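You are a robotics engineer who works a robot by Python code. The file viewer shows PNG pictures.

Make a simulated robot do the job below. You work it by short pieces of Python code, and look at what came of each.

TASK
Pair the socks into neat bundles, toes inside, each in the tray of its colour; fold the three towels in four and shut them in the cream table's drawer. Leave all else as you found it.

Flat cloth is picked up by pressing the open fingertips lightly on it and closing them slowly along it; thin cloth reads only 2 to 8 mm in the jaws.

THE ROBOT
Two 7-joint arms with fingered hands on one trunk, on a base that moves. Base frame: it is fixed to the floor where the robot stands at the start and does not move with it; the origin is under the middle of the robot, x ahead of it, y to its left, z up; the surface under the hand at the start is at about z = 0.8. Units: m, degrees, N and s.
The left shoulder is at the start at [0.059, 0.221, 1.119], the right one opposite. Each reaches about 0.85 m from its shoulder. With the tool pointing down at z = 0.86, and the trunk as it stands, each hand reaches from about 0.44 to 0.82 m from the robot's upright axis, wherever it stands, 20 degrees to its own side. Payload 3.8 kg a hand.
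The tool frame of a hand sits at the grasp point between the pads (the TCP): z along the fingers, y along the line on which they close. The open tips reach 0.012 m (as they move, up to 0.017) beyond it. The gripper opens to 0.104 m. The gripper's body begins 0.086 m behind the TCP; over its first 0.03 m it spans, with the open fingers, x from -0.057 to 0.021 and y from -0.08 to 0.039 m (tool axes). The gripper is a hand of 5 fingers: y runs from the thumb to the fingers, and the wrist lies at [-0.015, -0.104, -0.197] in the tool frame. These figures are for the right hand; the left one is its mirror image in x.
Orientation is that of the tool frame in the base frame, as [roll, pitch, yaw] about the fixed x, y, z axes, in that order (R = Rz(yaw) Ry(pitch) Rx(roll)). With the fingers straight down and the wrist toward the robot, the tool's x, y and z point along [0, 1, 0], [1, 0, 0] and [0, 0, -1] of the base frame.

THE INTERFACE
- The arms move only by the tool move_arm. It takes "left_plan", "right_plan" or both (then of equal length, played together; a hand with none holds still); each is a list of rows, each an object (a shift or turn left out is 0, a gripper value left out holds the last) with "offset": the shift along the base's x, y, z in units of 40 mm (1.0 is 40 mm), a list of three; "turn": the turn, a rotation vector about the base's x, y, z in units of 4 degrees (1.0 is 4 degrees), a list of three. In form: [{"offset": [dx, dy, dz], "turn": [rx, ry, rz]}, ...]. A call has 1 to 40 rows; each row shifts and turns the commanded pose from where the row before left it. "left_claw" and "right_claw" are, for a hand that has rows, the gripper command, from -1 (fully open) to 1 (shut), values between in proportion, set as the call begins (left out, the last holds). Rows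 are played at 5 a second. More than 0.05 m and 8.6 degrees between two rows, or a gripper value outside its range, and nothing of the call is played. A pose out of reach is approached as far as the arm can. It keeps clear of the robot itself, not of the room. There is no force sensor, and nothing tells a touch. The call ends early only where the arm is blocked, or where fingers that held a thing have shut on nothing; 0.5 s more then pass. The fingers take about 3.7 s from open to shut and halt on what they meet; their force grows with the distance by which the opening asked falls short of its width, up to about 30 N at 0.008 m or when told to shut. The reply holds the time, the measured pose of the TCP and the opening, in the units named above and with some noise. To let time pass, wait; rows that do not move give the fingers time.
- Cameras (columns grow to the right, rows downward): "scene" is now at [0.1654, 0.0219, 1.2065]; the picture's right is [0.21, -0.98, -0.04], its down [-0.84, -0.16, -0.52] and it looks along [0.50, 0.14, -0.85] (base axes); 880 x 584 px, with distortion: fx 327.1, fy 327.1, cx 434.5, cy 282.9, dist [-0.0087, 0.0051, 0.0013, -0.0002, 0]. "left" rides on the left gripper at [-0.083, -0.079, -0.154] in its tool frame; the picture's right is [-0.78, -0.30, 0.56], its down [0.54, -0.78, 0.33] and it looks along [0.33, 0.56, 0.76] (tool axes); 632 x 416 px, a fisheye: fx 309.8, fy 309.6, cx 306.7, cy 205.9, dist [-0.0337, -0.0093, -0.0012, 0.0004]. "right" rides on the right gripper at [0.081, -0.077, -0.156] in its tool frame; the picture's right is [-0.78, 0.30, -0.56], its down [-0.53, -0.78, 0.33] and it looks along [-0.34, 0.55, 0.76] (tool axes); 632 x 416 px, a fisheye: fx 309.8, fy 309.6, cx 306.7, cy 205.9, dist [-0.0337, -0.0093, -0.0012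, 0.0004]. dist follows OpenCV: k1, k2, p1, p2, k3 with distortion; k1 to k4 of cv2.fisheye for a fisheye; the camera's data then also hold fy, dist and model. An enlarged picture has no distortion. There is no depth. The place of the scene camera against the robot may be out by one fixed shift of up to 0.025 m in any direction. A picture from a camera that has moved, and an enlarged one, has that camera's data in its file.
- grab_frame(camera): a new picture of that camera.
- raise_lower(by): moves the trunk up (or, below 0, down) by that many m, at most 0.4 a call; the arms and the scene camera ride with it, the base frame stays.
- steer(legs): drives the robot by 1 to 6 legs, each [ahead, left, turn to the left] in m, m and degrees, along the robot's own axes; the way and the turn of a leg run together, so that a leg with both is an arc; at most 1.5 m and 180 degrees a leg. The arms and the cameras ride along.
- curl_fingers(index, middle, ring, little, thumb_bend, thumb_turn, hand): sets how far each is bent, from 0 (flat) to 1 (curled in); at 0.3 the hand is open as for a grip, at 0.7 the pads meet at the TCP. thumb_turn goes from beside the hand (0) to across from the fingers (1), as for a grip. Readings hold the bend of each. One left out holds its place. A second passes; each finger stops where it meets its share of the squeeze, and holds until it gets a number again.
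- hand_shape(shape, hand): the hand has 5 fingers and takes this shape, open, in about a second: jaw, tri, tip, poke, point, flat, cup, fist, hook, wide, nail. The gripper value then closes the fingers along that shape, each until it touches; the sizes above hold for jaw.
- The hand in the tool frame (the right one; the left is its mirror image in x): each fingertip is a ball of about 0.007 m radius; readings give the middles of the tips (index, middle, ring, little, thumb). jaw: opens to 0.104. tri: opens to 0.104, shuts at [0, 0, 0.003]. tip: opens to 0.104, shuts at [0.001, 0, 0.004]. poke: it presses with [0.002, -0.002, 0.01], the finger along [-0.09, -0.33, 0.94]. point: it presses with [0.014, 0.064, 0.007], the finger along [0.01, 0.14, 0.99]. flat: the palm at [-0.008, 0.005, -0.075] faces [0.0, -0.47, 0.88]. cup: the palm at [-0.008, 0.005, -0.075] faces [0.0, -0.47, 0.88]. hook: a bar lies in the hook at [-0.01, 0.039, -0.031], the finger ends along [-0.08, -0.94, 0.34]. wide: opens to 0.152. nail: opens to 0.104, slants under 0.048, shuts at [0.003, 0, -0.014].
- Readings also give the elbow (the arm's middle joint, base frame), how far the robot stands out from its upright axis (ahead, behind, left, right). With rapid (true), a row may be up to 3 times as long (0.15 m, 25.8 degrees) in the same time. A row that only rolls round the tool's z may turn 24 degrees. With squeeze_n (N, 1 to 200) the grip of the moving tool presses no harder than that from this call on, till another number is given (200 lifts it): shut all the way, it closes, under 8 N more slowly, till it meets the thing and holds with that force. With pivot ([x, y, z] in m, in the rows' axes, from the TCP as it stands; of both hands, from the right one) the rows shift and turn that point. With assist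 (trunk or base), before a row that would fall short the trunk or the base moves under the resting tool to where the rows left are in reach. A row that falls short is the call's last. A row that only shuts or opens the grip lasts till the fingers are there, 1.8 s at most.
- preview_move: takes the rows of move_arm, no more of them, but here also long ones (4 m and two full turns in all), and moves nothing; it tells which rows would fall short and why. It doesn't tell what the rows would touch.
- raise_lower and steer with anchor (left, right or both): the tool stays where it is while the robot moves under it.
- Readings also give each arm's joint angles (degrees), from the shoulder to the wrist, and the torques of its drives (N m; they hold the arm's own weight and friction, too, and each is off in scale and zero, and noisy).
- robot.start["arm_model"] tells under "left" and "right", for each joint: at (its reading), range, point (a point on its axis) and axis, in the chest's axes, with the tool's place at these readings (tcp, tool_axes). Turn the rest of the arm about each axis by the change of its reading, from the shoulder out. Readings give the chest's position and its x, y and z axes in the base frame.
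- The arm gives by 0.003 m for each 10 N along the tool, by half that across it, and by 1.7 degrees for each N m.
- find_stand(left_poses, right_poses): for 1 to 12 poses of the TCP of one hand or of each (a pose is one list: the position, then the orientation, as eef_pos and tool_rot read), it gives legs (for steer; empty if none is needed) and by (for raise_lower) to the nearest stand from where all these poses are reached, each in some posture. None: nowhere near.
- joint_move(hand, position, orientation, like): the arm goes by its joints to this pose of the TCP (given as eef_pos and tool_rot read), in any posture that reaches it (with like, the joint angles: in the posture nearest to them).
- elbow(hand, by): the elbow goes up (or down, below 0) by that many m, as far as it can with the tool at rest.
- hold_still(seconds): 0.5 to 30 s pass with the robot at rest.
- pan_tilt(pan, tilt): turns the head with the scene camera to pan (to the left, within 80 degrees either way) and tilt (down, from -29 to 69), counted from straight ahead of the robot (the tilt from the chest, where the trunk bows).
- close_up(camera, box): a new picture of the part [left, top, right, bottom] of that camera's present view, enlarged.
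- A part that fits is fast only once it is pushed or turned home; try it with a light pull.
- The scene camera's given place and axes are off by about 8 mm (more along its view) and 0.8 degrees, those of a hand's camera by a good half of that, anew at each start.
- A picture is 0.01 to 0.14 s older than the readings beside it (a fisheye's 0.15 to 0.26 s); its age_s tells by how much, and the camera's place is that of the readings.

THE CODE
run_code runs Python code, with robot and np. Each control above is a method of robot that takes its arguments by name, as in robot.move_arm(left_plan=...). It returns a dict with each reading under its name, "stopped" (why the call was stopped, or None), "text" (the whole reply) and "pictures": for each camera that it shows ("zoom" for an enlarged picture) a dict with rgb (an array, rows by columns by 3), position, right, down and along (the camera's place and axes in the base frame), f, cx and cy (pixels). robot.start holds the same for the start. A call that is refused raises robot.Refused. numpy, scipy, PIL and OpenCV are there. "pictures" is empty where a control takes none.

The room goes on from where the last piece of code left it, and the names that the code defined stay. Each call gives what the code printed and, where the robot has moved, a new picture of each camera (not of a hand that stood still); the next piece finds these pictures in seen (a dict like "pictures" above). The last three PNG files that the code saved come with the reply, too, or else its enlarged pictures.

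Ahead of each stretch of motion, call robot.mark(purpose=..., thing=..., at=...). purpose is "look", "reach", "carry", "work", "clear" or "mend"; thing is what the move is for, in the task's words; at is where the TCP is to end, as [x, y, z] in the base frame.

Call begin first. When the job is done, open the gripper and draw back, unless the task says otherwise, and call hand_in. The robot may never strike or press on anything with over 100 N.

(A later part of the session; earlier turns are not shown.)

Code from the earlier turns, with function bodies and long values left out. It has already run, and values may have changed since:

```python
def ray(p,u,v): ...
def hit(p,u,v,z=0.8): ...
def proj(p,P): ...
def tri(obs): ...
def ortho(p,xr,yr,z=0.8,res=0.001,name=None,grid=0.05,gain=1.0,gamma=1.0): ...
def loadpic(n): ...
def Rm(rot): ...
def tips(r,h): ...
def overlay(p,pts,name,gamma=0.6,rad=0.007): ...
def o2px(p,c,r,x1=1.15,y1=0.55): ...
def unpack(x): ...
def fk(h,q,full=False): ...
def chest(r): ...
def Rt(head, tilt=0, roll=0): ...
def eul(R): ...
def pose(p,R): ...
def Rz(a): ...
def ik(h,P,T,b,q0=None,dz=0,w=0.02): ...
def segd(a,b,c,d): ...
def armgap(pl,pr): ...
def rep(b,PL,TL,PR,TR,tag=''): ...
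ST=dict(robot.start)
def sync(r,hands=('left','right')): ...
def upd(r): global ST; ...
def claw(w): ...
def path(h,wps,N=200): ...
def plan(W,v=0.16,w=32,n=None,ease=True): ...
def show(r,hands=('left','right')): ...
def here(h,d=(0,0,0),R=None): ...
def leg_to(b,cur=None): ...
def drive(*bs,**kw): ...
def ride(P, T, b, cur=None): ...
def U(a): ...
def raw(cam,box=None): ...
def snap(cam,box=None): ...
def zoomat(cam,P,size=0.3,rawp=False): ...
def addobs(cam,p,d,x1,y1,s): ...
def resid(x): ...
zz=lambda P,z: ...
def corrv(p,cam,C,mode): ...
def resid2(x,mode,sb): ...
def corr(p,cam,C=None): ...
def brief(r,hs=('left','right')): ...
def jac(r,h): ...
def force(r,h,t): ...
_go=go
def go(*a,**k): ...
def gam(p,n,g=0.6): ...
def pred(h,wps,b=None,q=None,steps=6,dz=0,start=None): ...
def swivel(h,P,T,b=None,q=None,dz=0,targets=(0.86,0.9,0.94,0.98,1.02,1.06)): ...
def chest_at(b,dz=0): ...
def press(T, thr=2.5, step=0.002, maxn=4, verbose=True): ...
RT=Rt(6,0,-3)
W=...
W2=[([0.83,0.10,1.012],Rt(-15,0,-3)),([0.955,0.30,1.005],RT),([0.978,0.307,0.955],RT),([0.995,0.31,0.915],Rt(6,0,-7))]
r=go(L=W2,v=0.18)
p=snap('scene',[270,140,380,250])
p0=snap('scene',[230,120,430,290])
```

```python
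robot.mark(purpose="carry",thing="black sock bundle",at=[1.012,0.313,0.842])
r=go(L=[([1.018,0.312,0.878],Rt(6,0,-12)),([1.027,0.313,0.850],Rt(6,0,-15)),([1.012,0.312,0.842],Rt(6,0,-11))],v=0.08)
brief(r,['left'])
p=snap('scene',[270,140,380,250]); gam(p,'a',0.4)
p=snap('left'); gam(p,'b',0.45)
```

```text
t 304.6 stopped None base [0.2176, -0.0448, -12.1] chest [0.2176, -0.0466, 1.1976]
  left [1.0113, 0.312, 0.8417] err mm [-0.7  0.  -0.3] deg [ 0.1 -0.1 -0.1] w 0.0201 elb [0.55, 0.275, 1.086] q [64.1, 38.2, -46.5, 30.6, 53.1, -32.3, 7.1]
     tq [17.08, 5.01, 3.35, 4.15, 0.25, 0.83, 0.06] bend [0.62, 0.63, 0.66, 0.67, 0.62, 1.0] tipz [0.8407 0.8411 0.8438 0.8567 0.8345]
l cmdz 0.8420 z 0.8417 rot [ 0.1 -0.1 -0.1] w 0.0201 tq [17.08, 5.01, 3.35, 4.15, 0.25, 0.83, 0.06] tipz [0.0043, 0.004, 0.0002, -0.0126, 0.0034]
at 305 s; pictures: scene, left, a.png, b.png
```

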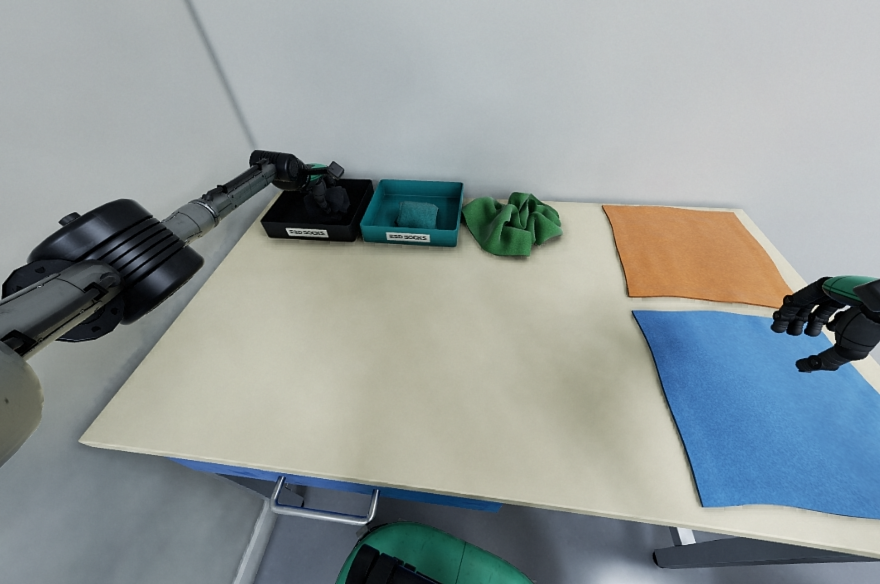

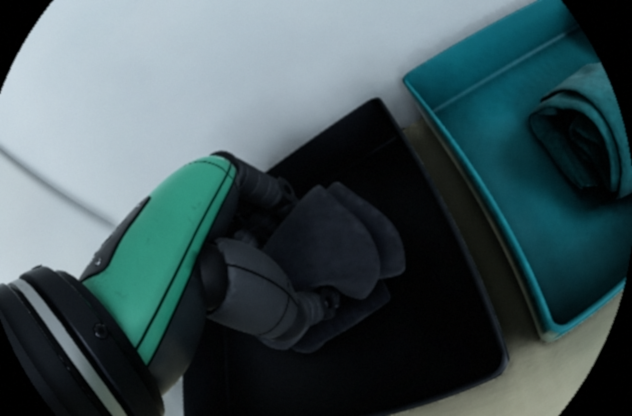

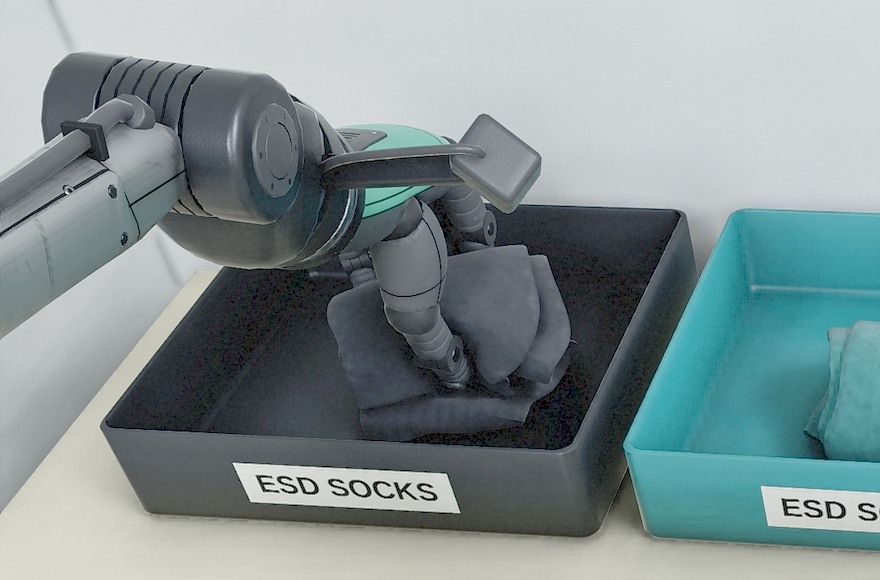

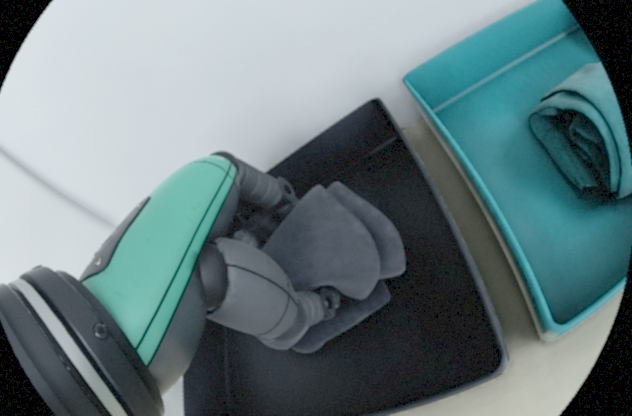

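```python
robot.mark(purpose="clear",thing="black sock bundle",at=[0.85,0.25,0.96])
r=go(L=[([1.004,0.311,0.842],Rt(6,0,-9))],lw=0.064,n=10,quiet=True)
brief(r,['left'])
r=go(L=[([1.003,0.311,0.895],Rt(6,0,-8)),([0.96,0.30,0.94],Rt(6,0,-5))],v=0.12)
p=snap('scene',[270,140,380,250]); gam(p,'a',0.4)
p=snap('left'); gam(p,'b',0.45)
```

```text
l cmdz 0.8420 z 0.8424 rot [ 0.  -0.1 -0.1] w 0.0645 tq [15.8, 6.09, 3.28, 4.47, 0.07, 0.68, 0.14] tipz [0.0044, 0.0035, 0.0001, -0.0117, 0.0029]
t 309.1 stopped None base [0.2176, -0.0448, -12.1] chest [0.2178, -0.0469, 1.1974]
  left [0.9595, 0.2994, 0.9394] err mm [-0.5 -0.6 -0.6] deg [ 0.3 -0.1 -0.2] w 0.0645 elb [0.511, 0.3511, 1.1129] q [62.9, 55.9, -48.5, 64.6, 52.2, -55.0, 23.8]
     tq [15.03, 6.01, 6.71, 3.04, -0.02, 0.56, 0.06] bend [0.45, 0.46, 0.46, 0.45, 0.45, 1.0] tipz [0.9384 0.9394 0.9429 0.955  0.9329]
at 309 s; pictures: scene, left, a.png, b.png
```

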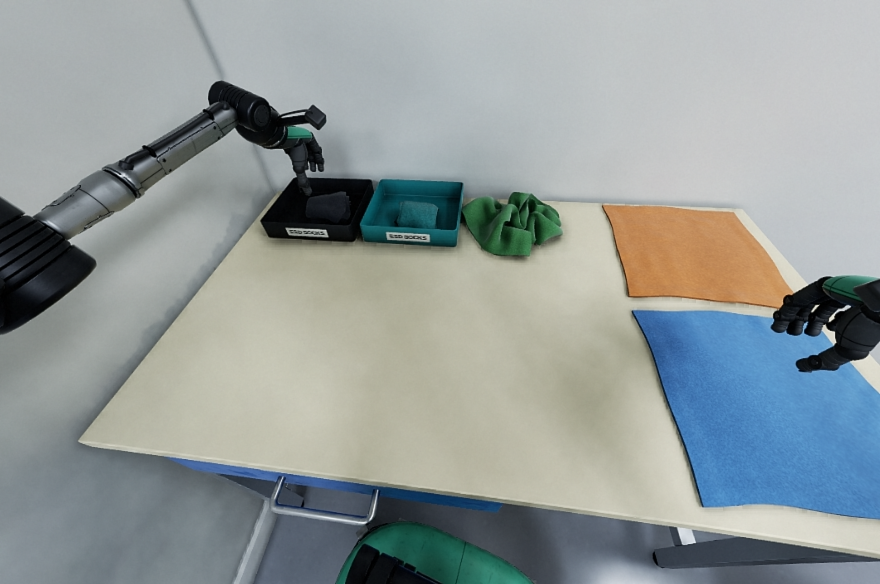

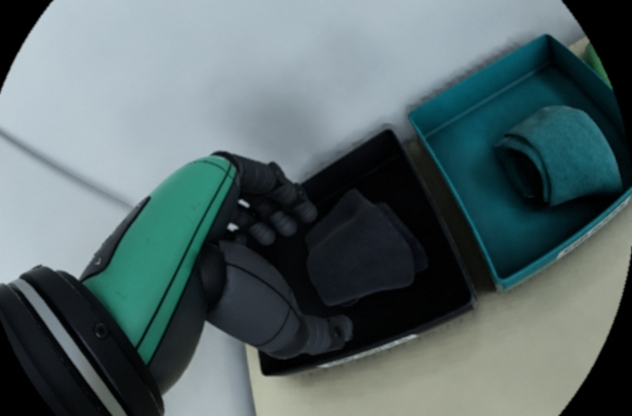

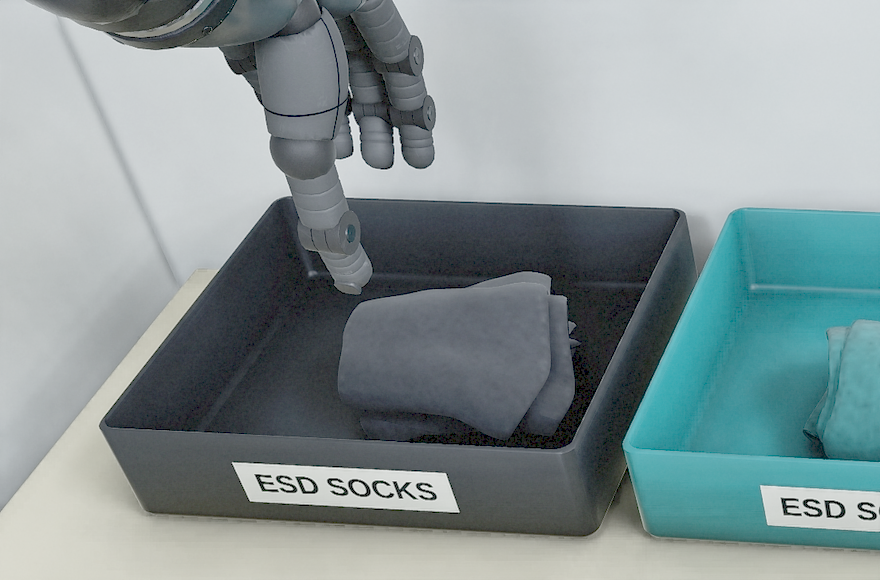

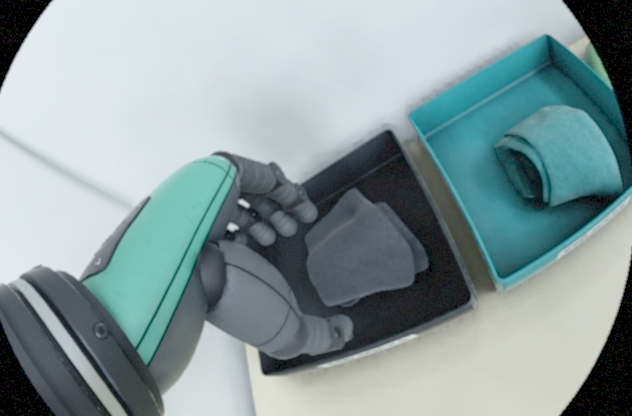

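```python
p=snap('left',[280,160,460,320]); gam(p,'a',0.45)
p=snap('scene',[440,160,600,280]); gam(p,'b',0.8)
p=snap('scene')
o=ortho(p,(0.40,1.18),(-0.75,0.52),z=0.806,res=0.0014,name='c')
```

```text
Traceback (most recent call last):
  File "code91", line 4, in <module>
    o=ortho(p,(0.40,1.18),(-0.75,0.52),z=0.806,res=0.0014,name='c')
  File "code2", line 61, in ortho
    I.save(name)
    ~~~~~~^^^^^^
ValueError: unknown file extension:
at 309 s; pictures: a.png, b.png
```

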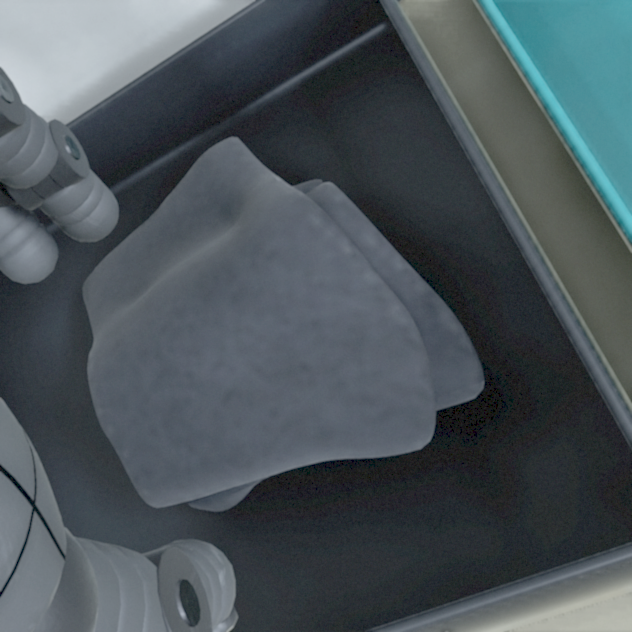

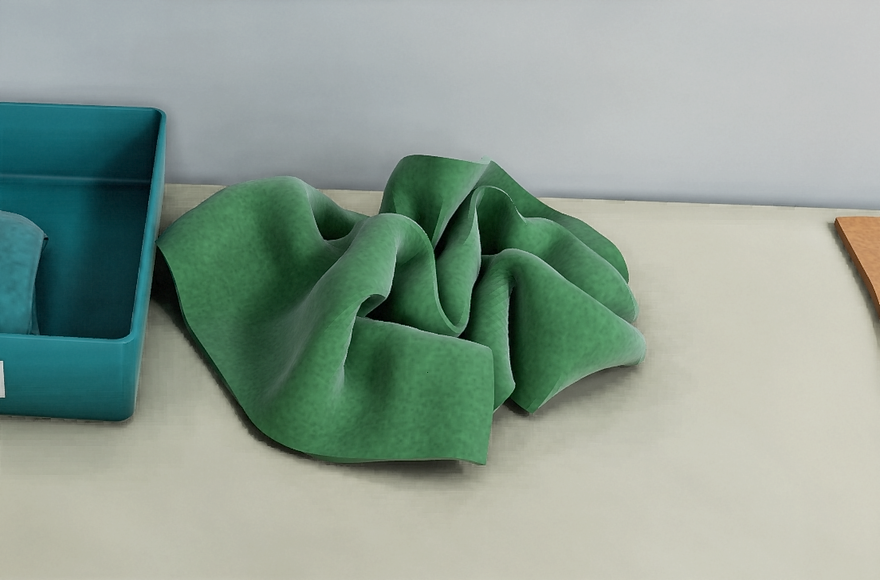

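```python
p=snap('scene')
o=ortho(p,(0.40,1.18),(-0.75,0.52),z=0.806,res=0.0014,name='c.png')
import dis
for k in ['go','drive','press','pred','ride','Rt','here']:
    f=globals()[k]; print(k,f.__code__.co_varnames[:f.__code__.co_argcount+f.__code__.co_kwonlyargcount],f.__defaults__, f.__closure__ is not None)
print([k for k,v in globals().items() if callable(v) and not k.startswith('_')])
print(ST['stands out'])
```

```text
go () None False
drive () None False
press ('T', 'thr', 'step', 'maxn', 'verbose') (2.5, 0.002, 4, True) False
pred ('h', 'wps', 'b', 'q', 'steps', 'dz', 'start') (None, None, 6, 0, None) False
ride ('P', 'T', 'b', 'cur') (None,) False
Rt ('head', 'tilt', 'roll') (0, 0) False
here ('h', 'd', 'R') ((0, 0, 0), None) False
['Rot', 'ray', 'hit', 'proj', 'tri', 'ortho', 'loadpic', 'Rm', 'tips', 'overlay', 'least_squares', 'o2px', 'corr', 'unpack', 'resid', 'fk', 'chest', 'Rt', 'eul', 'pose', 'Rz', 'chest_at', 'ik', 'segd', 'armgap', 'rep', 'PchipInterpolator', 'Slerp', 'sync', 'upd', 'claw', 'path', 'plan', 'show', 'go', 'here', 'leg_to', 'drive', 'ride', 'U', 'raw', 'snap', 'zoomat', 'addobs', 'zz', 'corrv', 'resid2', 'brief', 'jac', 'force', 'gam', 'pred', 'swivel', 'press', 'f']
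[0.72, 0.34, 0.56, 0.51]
at 309 s; pictures: c.png
```

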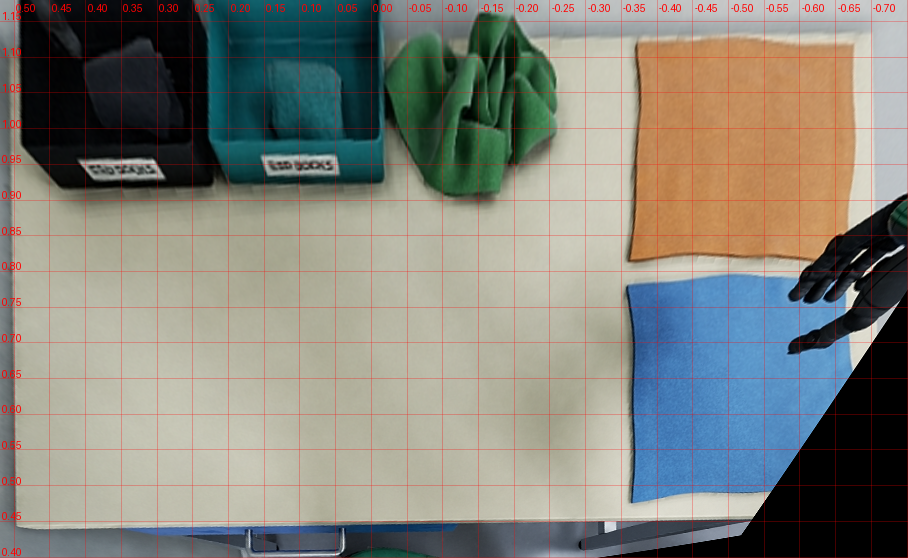

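```python
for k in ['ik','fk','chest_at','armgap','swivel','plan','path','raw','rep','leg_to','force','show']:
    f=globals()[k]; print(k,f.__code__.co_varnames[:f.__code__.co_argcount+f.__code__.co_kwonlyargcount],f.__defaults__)
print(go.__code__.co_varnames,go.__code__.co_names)
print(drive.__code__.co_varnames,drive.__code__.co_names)
import dis
dis.dis(pred)
```

```text
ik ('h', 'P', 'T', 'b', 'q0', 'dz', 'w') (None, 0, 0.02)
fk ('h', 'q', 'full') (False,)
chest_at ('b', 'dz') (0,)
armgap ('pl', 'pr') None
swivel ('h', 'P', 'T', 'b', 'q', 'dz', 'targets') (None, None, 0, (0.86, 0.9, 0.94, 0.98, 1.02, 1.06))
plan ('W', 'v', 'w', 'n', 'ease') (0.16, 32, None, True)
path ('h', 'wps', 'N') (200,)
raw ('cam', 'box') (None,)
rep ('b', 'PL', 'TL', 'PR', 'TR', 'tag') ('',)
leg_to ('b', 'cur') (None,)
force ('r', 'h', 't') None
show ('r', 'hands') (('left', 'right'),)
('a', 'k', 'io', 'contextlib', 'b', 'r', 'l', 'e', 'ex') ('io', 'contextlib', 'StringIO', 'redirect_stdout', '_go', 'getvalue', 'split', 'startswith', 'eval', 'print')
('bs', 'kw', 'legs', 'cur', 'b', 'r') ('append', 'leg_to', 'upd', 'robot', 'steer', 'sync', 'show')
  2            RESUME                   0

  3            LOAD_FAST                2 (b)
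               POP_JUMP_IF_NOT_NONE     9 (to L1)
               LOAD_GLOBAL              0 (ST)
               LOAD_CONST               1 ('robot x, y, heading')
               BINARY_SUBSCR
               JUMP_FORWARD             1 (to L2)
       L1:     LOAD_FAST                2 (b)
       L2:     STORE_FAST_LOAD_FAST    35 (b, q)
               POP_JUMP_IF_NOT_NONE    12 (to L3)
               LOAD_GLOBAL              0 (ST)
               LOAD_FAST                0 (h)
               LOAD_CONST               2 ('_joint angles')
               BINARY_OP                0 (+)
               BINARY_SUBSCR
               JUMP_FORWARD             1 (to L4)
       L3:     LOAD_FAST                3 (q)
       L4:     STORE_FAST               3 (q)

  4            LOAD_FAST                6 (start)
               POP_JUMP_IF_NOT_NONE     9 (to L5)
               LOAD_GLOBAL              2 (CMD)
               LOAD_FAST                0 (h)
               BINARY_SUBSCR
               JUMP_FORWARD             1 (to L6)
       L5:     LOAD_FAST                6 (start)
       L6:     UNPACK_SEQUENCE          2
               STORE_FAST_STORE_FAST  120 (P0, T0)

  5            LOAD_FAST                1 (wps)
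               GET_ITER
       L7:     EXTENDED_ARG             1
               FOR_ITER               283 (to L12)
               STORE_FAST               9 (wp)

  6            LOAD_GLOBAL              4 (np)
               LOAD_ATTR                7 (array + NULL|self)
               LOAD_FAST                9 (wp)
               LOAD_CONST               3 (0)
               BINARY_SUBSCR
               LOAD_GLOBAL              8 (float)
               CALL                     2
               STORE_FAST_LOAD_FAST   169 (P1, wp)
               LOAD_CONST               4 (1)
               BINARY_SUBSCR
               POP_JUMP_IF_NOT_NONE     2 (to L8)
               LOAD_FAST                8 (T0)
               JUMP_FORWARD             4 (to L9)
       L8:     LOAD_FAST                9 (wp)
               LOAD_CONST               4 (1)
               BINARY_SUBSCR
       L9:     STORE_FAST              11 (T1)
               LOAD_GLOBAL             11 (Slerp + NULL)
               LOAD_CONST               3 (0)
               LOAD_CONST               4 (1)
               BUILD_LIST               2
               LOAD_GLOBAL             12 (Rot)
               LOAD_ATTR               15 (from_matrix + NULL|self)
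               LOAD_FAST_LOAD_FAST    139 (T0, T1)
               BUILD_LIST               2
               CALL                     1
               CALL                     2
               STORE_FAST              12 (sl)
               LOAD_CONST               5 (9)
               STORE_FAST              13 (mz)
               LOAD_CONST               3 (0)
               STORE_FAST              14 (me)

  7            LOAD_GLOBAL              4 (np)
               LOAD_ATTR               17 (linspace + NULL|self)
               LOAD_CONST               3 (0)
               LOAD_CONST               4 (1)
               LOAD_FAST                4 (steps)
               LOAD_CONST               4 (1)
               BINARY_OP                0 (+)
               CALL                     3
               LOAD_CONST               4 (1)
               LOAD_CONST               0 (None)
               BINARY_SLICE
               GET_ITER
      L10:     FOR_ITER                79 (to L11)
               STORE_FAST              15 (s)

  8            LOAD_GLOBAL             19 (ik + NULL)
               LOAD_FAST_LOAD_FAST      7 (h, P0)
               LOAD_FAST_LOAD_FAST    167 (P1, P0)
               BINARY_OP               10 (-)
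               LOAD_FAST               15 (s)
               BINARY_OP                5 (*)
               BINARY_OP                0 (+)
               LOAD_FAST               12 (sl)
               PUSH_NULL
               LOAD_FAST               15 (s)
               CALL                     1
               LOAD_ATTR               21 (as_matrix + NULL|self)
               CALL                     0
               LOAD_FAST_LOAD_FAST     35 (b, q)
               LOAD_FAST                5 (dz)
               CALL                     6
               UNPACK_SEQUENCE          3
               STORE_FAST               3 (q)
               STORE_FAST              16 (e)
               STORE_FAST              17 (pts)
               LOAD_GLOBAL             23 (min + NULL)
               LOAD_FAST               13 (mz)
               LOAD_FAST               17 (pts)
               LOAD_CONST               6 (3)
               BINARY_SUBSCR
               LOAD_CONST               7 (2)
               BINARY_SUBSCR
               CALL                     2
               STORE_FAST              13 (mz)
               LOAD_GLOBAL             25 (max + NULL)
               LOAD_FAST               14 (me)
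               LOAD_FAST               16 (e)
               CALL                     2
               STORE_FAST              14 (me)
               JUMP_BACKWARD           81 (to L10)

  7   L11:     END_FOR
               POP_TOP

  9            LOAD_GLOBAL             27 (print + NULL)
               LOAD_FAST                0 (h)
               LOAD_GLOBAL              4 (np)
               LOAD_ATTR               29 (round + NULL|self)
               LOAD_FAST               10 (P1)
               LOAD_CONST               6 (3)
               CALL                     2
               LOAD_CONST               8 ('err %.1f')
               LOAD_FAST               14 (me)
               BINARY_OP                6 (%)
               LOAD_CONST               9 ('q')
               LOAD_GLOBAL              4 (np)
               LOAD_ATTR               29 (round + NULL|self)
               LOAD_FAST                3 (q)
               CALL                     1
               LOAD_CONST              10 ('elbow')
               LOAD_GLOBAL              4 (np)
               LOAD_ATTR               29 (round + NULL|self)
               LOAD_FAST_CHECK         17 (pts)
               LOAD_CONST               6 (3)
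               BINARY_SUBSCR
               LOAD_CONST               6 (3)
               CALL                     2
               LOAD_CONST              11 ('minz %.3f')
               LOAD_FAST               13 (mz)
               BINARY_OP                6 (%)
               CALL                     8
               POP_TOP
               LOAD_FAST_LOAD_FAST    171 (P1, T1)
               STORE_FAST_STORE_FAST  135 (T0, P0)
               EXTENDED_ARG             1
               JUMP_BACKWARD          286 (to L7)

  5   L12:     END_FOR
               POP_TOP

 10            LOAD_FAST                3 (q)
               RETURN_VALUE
at 309 s; pictures: none, as the robot has not moved
```

```python
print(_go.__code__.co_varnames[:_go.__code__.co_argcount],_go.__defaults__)
for h in ['left','right']:
    print(h,[j['range'] for j in robot.start['arm_model'][h]['joints']] if 'joints' in robot.start['arm_model'][h] else robot.start['arm_model'][h])
print(np.round(Rt(0,5,0),3))
print(ST['chest axes'],ST['chest position'],chest_at(ST['robot x, y, heading']))
qL=np.array([63,58,-52,106,53,-72,38.]); qR=np.array(ST['right_joint angles']); print(qR)
def tst(h,P,T,b,dz=0,q=None):
    q0=q if q is not None else (qL if h=='left' else qR)
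    q,e,pts=ik(h,np.array(P,float),T,b,q0,dz)
    q,e,pts=ik(h,np.array(P,float),T,b,q,dz)
    print(h,np.round(P,3),'e %.1f'%e,'q',np.round(q),'elb',np.round(pts[3],3)); return q,pts
for b in [(0.23,-0.36,-8),(0.23,-0.40,-5),(0.23,-0.36,-12)]:
    for dz in [0,-0.07,-0.12]:
        print(b,dz)
        tst('left',[0.97,-0.41,0.81],Rt(0,0,-1),b,dz); tst('right',[0.97,-0.63,0.815],Rt(0,0,-1),b,dz)
```

```text
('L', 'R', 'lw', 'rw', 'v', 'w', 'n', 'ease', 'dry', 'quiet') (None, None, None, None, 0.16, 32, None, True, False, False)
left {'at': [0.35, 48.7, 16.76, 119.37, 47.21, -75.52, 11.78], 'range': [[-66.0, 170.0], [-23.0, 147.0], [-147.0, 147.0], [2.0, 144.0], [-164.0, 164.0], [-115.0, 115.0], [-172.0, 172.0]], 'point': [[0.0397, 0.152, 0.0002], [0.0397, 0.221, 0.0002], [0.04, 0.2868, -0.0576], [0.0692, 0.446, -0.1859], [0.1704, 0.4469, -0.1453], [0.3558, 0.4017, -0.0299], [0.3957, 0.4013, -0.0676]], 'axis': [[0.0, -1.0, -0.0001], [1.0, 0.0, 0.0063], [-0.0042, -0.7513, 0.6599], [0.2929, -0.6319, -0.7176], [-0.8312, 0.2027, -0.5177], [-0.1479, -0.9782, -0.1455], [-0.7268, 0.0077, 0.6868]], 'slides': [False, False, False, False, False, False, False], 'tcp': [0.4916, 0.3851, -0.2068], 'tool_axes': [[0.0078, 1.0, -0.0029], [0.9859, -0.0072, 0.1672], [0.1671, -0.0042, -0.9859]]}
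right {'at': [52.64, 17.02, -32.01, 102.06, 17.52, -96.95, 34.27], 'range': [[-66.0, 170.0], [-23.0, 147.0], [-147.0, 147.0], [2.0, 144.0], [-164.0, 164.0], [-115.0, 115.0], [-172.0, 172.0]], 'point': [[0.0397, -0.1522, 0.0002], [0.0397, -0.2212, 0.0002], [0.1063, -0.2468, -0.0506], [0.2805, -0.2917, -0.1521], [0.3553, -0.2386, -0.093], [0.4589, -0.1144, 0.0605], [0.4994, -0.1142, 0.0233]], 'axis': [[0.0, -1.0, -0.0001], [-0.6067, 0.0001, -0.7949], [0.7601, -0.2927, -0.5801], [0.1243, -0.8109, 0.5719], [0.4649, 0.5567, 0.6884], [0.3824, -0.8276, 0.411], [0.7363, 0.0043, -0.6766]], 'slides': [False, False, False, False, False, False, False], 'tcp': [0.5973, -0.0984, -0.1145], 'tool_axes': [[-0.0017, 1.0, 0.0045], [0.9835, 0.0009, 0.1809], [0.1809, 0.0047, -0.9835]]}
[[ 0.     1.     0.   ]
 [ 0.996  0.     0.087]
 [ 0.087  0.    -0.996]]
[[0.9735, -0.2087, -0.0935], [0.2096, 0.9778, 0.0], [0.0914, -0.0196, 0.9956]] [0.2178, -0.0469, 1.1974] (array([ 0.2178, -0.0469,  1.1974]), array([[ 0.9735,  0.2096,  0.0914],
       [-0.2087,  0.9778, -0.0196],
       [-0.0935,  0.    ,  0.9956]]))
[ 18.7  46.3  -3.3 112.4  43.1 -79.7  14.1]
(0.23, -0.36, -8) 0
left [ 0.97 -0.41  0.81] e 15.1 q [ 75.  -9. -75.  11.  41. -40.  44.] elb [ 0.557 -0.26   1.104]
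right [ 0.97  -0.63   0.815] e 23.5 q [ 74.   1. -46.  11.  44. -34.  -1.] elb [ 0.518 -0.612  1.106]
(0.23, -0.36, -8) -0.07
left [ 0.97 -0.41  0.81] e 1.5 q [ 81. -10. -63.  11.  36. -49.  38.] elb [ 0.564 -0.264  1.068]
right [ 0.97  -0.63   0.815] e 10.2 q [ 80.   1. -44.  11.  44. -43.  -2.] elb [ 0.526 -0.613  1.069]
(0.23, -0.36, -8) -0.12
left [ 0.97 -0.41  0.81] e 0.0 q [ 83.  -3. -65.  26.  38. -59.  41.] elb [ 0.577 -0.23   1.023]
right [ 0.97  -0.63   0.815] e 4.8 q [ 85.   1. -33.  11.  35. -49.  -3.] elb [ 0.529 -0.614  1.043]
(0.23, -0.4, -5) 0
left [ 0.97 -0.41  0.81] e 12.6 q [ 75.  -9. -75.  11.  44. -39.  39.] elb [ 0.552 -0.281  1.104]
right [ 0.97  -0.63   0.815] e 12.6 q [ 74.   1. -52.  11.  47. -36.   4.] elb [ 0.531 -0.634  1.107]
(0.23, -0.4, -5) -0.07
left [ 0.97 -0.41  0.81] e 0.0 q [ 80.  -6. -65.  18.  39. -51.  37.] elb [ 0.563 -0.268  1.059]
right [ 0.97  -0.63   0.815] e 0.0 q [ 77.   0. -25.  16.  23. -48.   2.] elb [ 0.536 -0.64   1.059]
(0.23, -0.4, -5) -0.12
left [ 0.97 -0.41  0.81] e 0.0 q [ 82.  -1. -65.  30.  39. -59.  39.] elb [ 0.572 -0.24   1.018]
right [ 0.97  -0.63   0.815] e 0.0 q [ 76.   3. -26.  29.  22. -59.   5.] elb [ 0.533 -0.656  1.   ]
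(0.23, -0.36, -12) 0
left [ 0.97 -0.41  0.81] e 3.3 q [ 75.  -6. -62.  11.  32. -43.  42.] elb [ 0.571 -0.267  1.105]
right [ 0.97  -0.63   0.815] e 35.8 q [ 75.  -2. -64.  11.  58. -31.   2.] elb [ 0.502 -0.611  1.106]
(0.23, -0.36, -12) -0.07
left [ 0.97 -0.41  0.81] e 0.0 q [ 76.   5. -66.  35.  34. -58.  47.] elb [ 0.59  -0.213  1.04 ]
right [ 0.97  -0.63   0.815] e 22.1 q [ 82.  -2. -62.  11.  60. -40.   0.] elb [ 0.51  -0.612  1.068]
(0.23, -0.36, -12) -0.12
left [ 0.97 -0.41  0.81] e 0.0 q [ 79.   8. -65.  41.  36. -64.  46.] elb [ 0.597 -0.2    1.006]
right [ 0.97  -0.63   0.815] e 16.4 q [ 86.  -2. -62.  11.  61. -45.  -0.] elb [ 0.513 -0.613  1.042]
at 309 s; pictures: none, as the robot has not moved
```

```python
def cont(h,P,heads,b,dz=0,roll=-1,tilt=0,q0=None):
    q=q0 if q0 is not None else (np.array([30,45,-15,100,45,-70,15.]))
    out=[]
    for hd in heads:
        for _ in range(2): q,e,pts=ik(h,np.array(P,float),Rt(hd,tilt,roll),b,q,dz)
        out.append((hd,e,q.copy(),pts[3].copy()))
    return out
b=(-0.08,-0.05,0)
for h,sg in [('left',-1),('right',1)]:
  for y in ([0.25,0.1,-0.05,-0.2] if h=='left' else [-0.5,-0.35,-0.2,-0.05]):
    o=cont(h,[0.55,y,0.81],[sg*a for a in (0,15,30,45,60,75,90)],b,dz=-0.07)
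    for hd,e,q,el in (o[3],o[4],o[6]): print(h,y,hd,'e %.1f'%e,np.round(q),np.round(el,2))
```

```text
left 0.25 -45 e 0.0 [ 51.  33. -21.  62.  66. -73. -46.] [0.16 0.32 0.97]
left 0.25 -60 e 0.0 [ 58.  30. -23.  48.  70. -80. -66.] [0.18 0.31 0.99]
left 0.25 -90 e 14.6 [  79.   20.  -33.   11.   74.  -90. -106.] [0.24 0.25 1.07]
left 0.1 -45 e 0.0 [ 50.  24. -30.  72.  55. -70. -27.] [0.17 0.27 0.95]
left 0.1 -60 e 0.0 [ 55.  21. -30.  62.  64. -75. -47.] [0.19 0.26 0.96]
left 0.1 -90 e 0.0 [ 73.  11. -31.  26.  71. -87. -88.] [0.24 0.21 1.04]
left -0.05 -45 e 0.0 [ 56.   9. -40.  66.  44. -66. -14.] [0.2  0.19 0.96]
left -0.05 -60 e 0.0 [ 59.   7. -38.  57.  55. -69. -35.] [0.21 0.18 0.97]
left -0.05 -90 e 2.4 [ 79.  -7. -36.  11.  71. -76. -84.] [0.24 0.12 1.07]
left -0.2 -45 e 0.0 [ 69. -13. -53.  37.  45. -54.  -6.] [0.22 0.08 1.02]
left -0.2 -60 e 0.0 [ 77. -20. -43.  16.  57. -53. -38.] [0.22 0.05 1.06]
left -0.2 -90 e 32.2 [ 79. -19. -44.  11.  73. -62. -73.] [0.22 0.05 1.07]
right -0.5 45 e 0.0 [ 73.  33. -17.  16.  65. -76. -79.] [ 0.2  -0.43  1.06]
right -0.5 60 e 18.3 [ 77.  33. -22.  11.  69. -80. -93.] [ 0.21 -0.42  1.07]
right -0.5 90 e 52.4 [  79.   32.  -31.   11.   72.  -90. -116.] [ 0.21 -0.41  1.08]
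right -0.35 45 e 0.0 [ 51.  33. -22.  62.  66. -73. -45.] [ 0.16 -0.42  0.97]
right -0.35 60 e 0.0 [ 58.  30. -23.  49.  70. -80. -65.] [ 0.18 -0.41  0.99]
right -0.35 90 e 13.7 [  79.   20.  -34.   11.   75.  -90. -105.] [ 0.24 -0.36  1.07]
right -0.2 45 e 0.0 [ 51.  23. -31.  72.  55. -70. -27.] [ 0.17 -0.38  0.95]
right -0.2 60 e 0.0 [ 55.  21. -30.  62.  64. -75. -47.] [ 0.19 -0.36  0.96]
right -0.2 90 e 0.0 [ 72.  11. -31.  26.  71. -87. -88.] [ 0.24 -0.31  1.03]
right -0.05 45 e 0.0 [ 56.   8. -39.  65.  43. -66. -14.] [ 0.2  -0.29  0.95]
right -0.05 60 e 0.0 [ 59.   6. -37.  56.  54. -69. -35.] [ 0.21 -0.28  0.97]
right -0.05 90 e 2.8 [ 80.  -7. -37.  11.  72. -76. -83.] [ 0.24 -0.22  1.07]
at 309 s; pictures: none, as the robot has not moved
```

```python
pr=zoomat('right',[1.01,-0.15,0.83],110); gam(pr,'a',0.8)
ps=snap('scene',[455,175,575,265]); gam(ps,'b',0.8)
p=snap('right'); gam(p,'c',0.8)
```

```text
at 309 s; pictures: a.png, b.png, c.png
```

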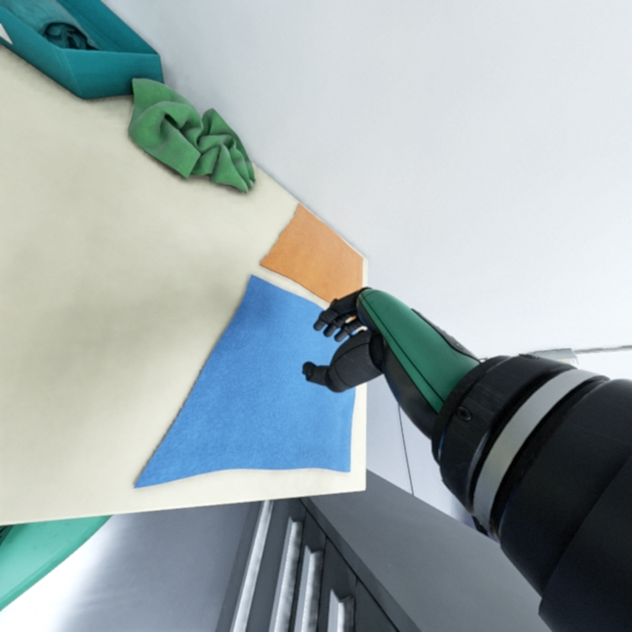

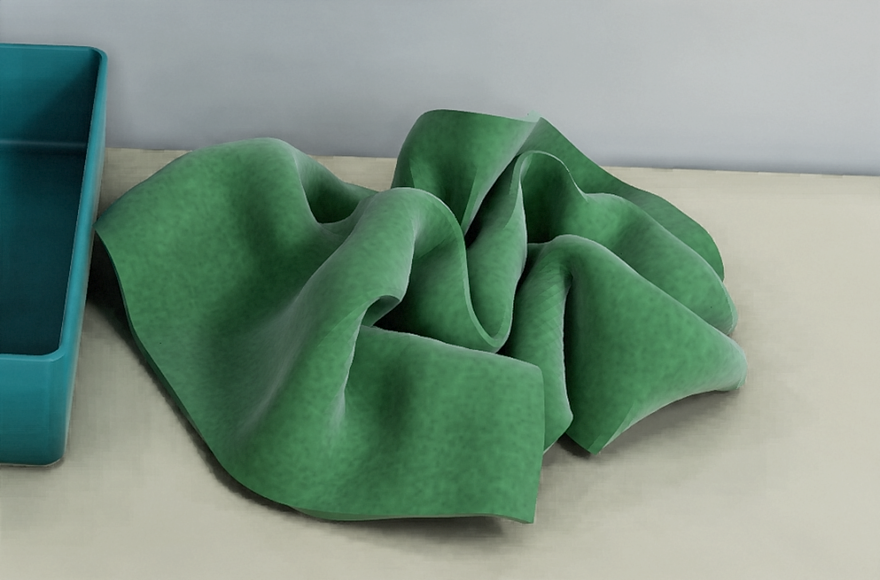

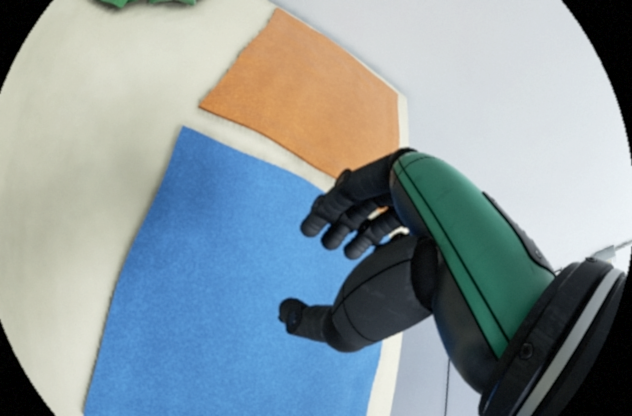

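```python
print(pr['f'],pr['cx'],pr['cy'])
pr2=snap('right',[90,0,230,60]); gam(pr2,'a',0.8); print(pr2['f'],pr2['rgb'].shape)
for nm,a,b in [('A',(533,522),(186,178)),('B',(98,230),(133,78)),('mid',(250,490),(128,133))]:
    print(nm,tri([(ps,*a),(pr,*b)]))
pl=snap('left',[500,0,632,140]); gam(pl,'b',0.8)
for s in (40,):
    try:
        pz=zoomat('right',[1.01,-0.15,0.83],s); gam(pz,'c',0.8); print(pz['f'])
    except Exception as e: print(e)
```

```text
147.3 315.8 315.8
719.9 (632, 632, 3)
A (array([ 0.9048, -0.1784,  0.8134]), [0.002001126299814022, 0.0020011262998142])
B (array([ 1.0369, -0.0218,  0.8272]), [0.0016804644110863431, 0.0016804644110860426])
mid (array([ 0.9171, -0.0845,  0.8103]), [0.0034767294233637603, 0.003476729423363742])
147.3
at 309 s; pictures: a.png, b.png, c.png
```

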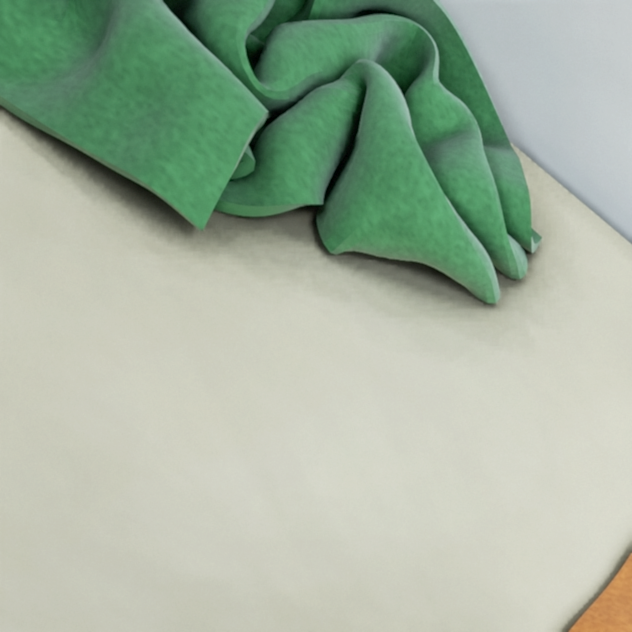

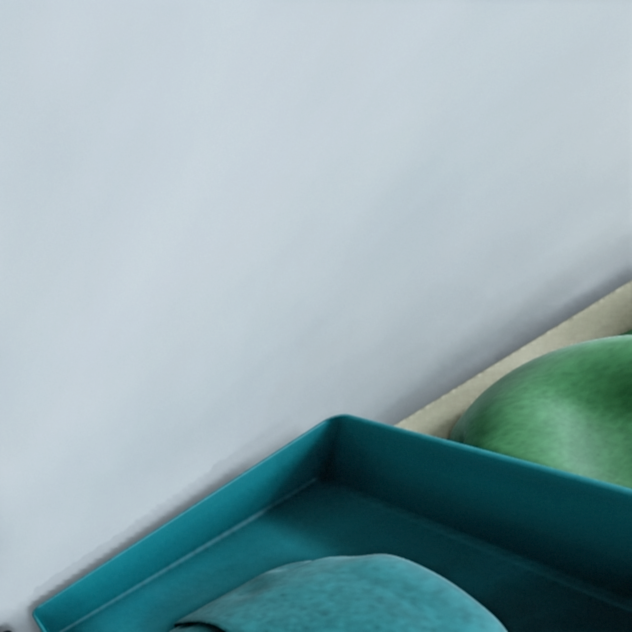

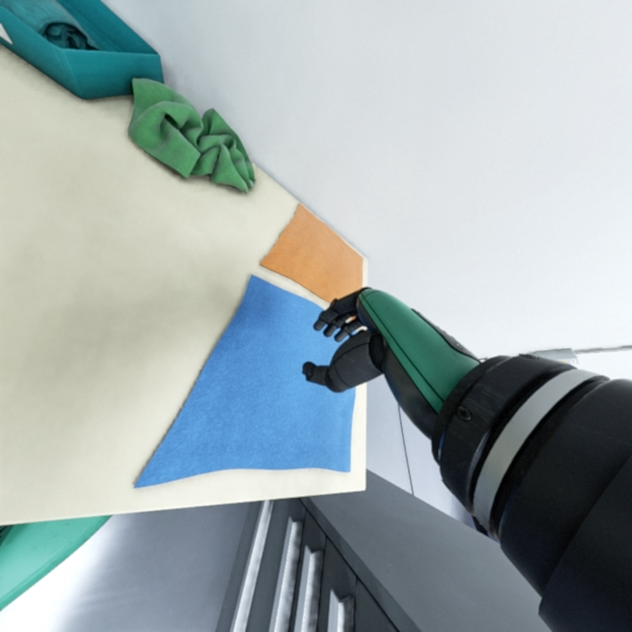

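```python
WL=[([0.92,0.13,0.96],Rt(-8,0,-3)),([0.91,0.0,0.95],Rt(-20,0,-3))]
WR=[([0.74,-0.39,0.935],Rt(5,0,-1)),([0.82,-0.29,0.93],Rt(15,0,-1))]
pred('left',WL); pred('right',WR)
robot.mark(purpose="reach",thing="green towel",at=[0.91,0.0,0.95])
r=go(L=WL,R=WR,lw=0.05,rw=0.05,v=0.18)
pl=snap('left'); pr=snap('right'); ps=snap('scene',[455,175,575,265])
```

```text
left [0.92 0.13 0.96] err 0.0 q [ 64.  50. -52.  82.  50. -65.  30.] elbow [0.528 0.327 1.104] minz 1.104
left [0.91 0.   0.95] err 0.0 q [ 68.  36. -56.  78.  47. -64.  27.] elbow [0.559 0.263 1.093] minz 1.093
right [ 0.74  -0.39   0.935] err 0.0 q [ 39.  34. -20.  98.  40. -79.   6.] elbow [ 0.334 -0.455  1.001] minz 0.999
right [ 0.82 -0.29  0.93] err 0.0 q [ 52.  18. -30.  79.  37. -75.  -1.] elbow [ 0.413 -0.393  1.02 ] minz 1.002
t 312.1 stopped None base [0.2176, -0.0447, -12.1] chest [0.2173, -0.0468, 1.1983]
  left [0.9095, -0.001, 0.9498] err mm [-0.5 -1.  -0.2] deg [-0.1 -0.1 -0.1] w 0.0499 elb [0.5581, 0.264, 1.0941] q [67.6, 36.4, -56.1, 78.3, 47.3, -64.3, 27.4]
     tq [16.47, 2.73, 7.07, 3.98, -0.19, 0.64, 0.14] bend [0.51, 0.51, 0.51, 0.51, 0.51, 1.0] tipz [0.9471 0.9478 0.952  0.9636 0.9454]
  right [0.8196, -0.2898, 0.9306] err mm [-0.4  0.2  0.6] deg [-0.1 -0.  -0. ] w 0.0484 elb [0.4129, -0.394, 1.0221] q [52.5, 18.3, -30.9, 78.8, 37.4, -74.6, -0.3]
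     tq [17.66, 0.75, 4.98, 7.79, -0.19, 0.7, -0.1] bend [0.5, 0.51, 0.51, 0.51, 0.53, 1.0] tipz [0.9271 0.9266 0.9304 0.9434 0.9271]
at 312 s; pictures: scene, right, left, 466_zoom.png
```

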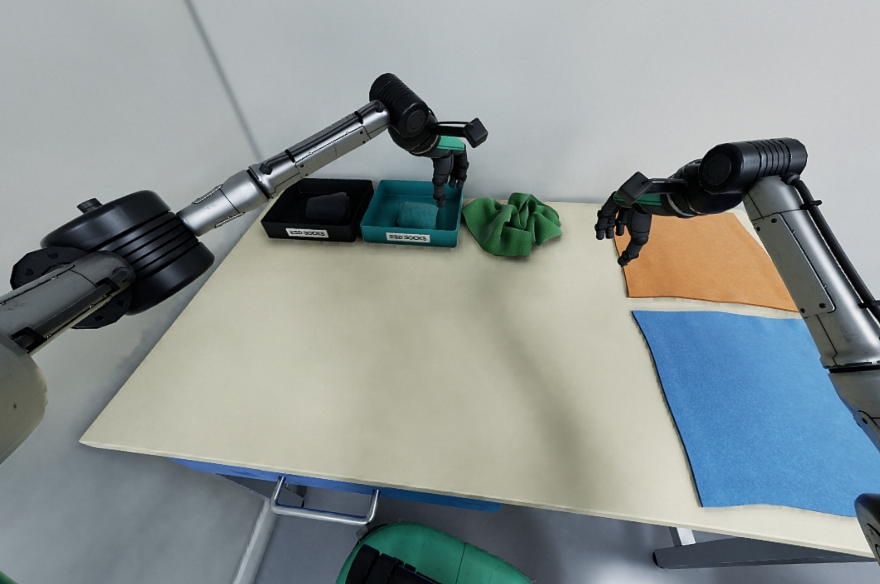

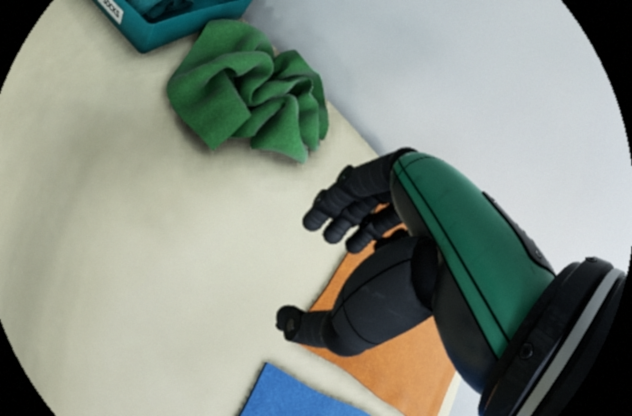

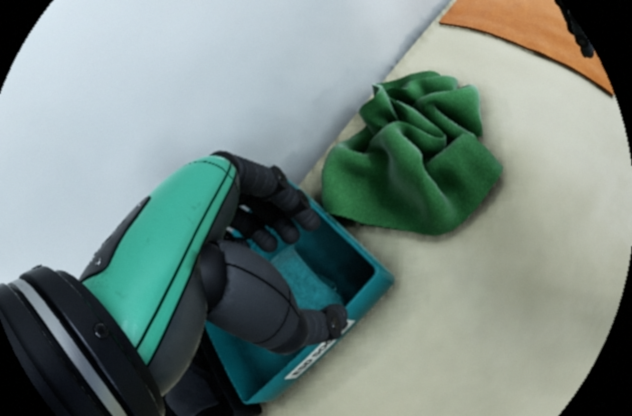

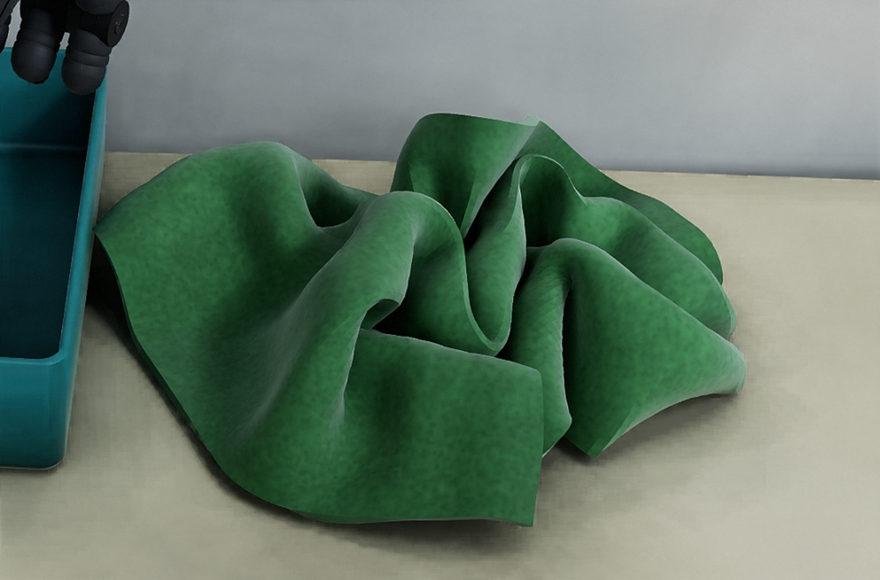

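```python
pl=snap('left',[310,55,515,250]); gam(pl,'a',0.65)
pr=snap('right',[160,10,340,175]); gam(pr,'b',0.65)
```

```text
at 312 s; pictures: a.png, b.png
```

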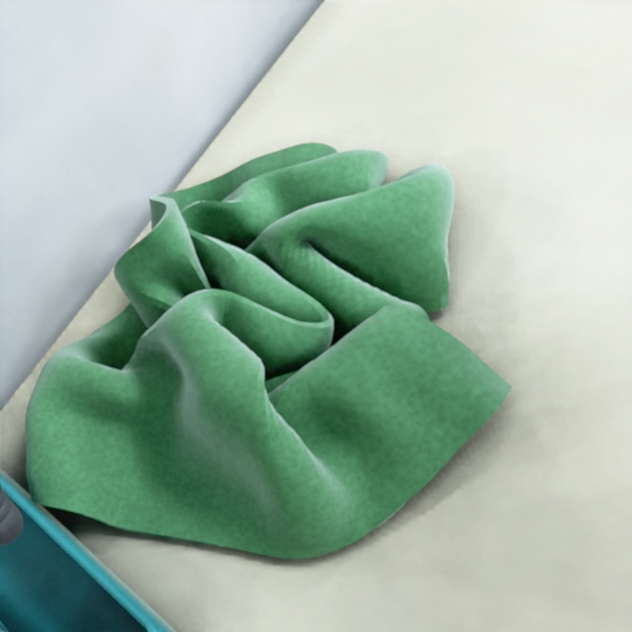

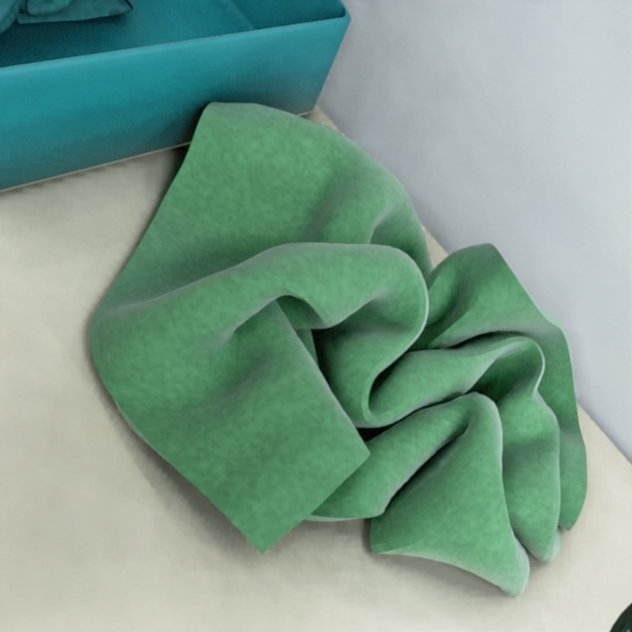

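```python
for nm,a,b,c in [('A',(532,526),(511,386),(263,552)),('A2',(542,372),(427,314),(369,455)),('B',(96,231),(33,503),(208,103)),('C',(595,458),(445,308),(372,553)),('D',(745,372),(440,168),(518,594))]:
    print(nm,tri([(ps,*a),(pl,*b),(pr,*c)]))
print('lower hem',hit(pr,305,520,0.81),hit(pr,345,521,0.81),hit(pr,385,512,0.81))
print('near hem',[np.round(hit(pl,u,v,0.812),3) for u,v in [(470,435),(420,492),(360,538),(300,558),(200,543)]])
p=snap('right',[180,90,260,165]); gam(p,'a',0.65)
p=snap('scene',[490,220,550,265]); gam(p,'b',0.65)
```

```text
A (array([ 0.9075, -0.1773,  0.8093]), [0.002057542345993321, 0.0035662645474921354, 0.004104958403094595])
A2 (array([ 0.9389, -0.1765,  0.8486]), [0.0006077016501003881, 0.008644670135486298, 0.008496828954172145])
B (array([ 1.0368, -0.0182,  0.8268]), [0.0026946779898324863, 0.005321308232194421, 0.003800613662147006])
C (array([ 0.9528, -0.2021,  0.8011]), [0.002525199480318264, 0.004292277237790736, 0.003668445291920918])
D (array([ 0.9964, -0.2582,  0.8075]), [0.0013174307259973732, 0.0027919780439635855, 0.0017051276016116614])
lower hem [ 0.937  -0.1768  0.81  ] [ 0.9515 -0.1864  0.81  ] [ 0.971  -0.1934  0.81  ]
near hem [array([ 0.902, -0.15 ,  0.812]), array([ 0.901, -0.122,  0.812]), array([ 0.906, -0.094,  0.812]), array([ 0.918, -0.074,  0.812]), array([ 0.956, -0.053,  0.812])]
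at 312 s; pictures: a.png, b.png
```

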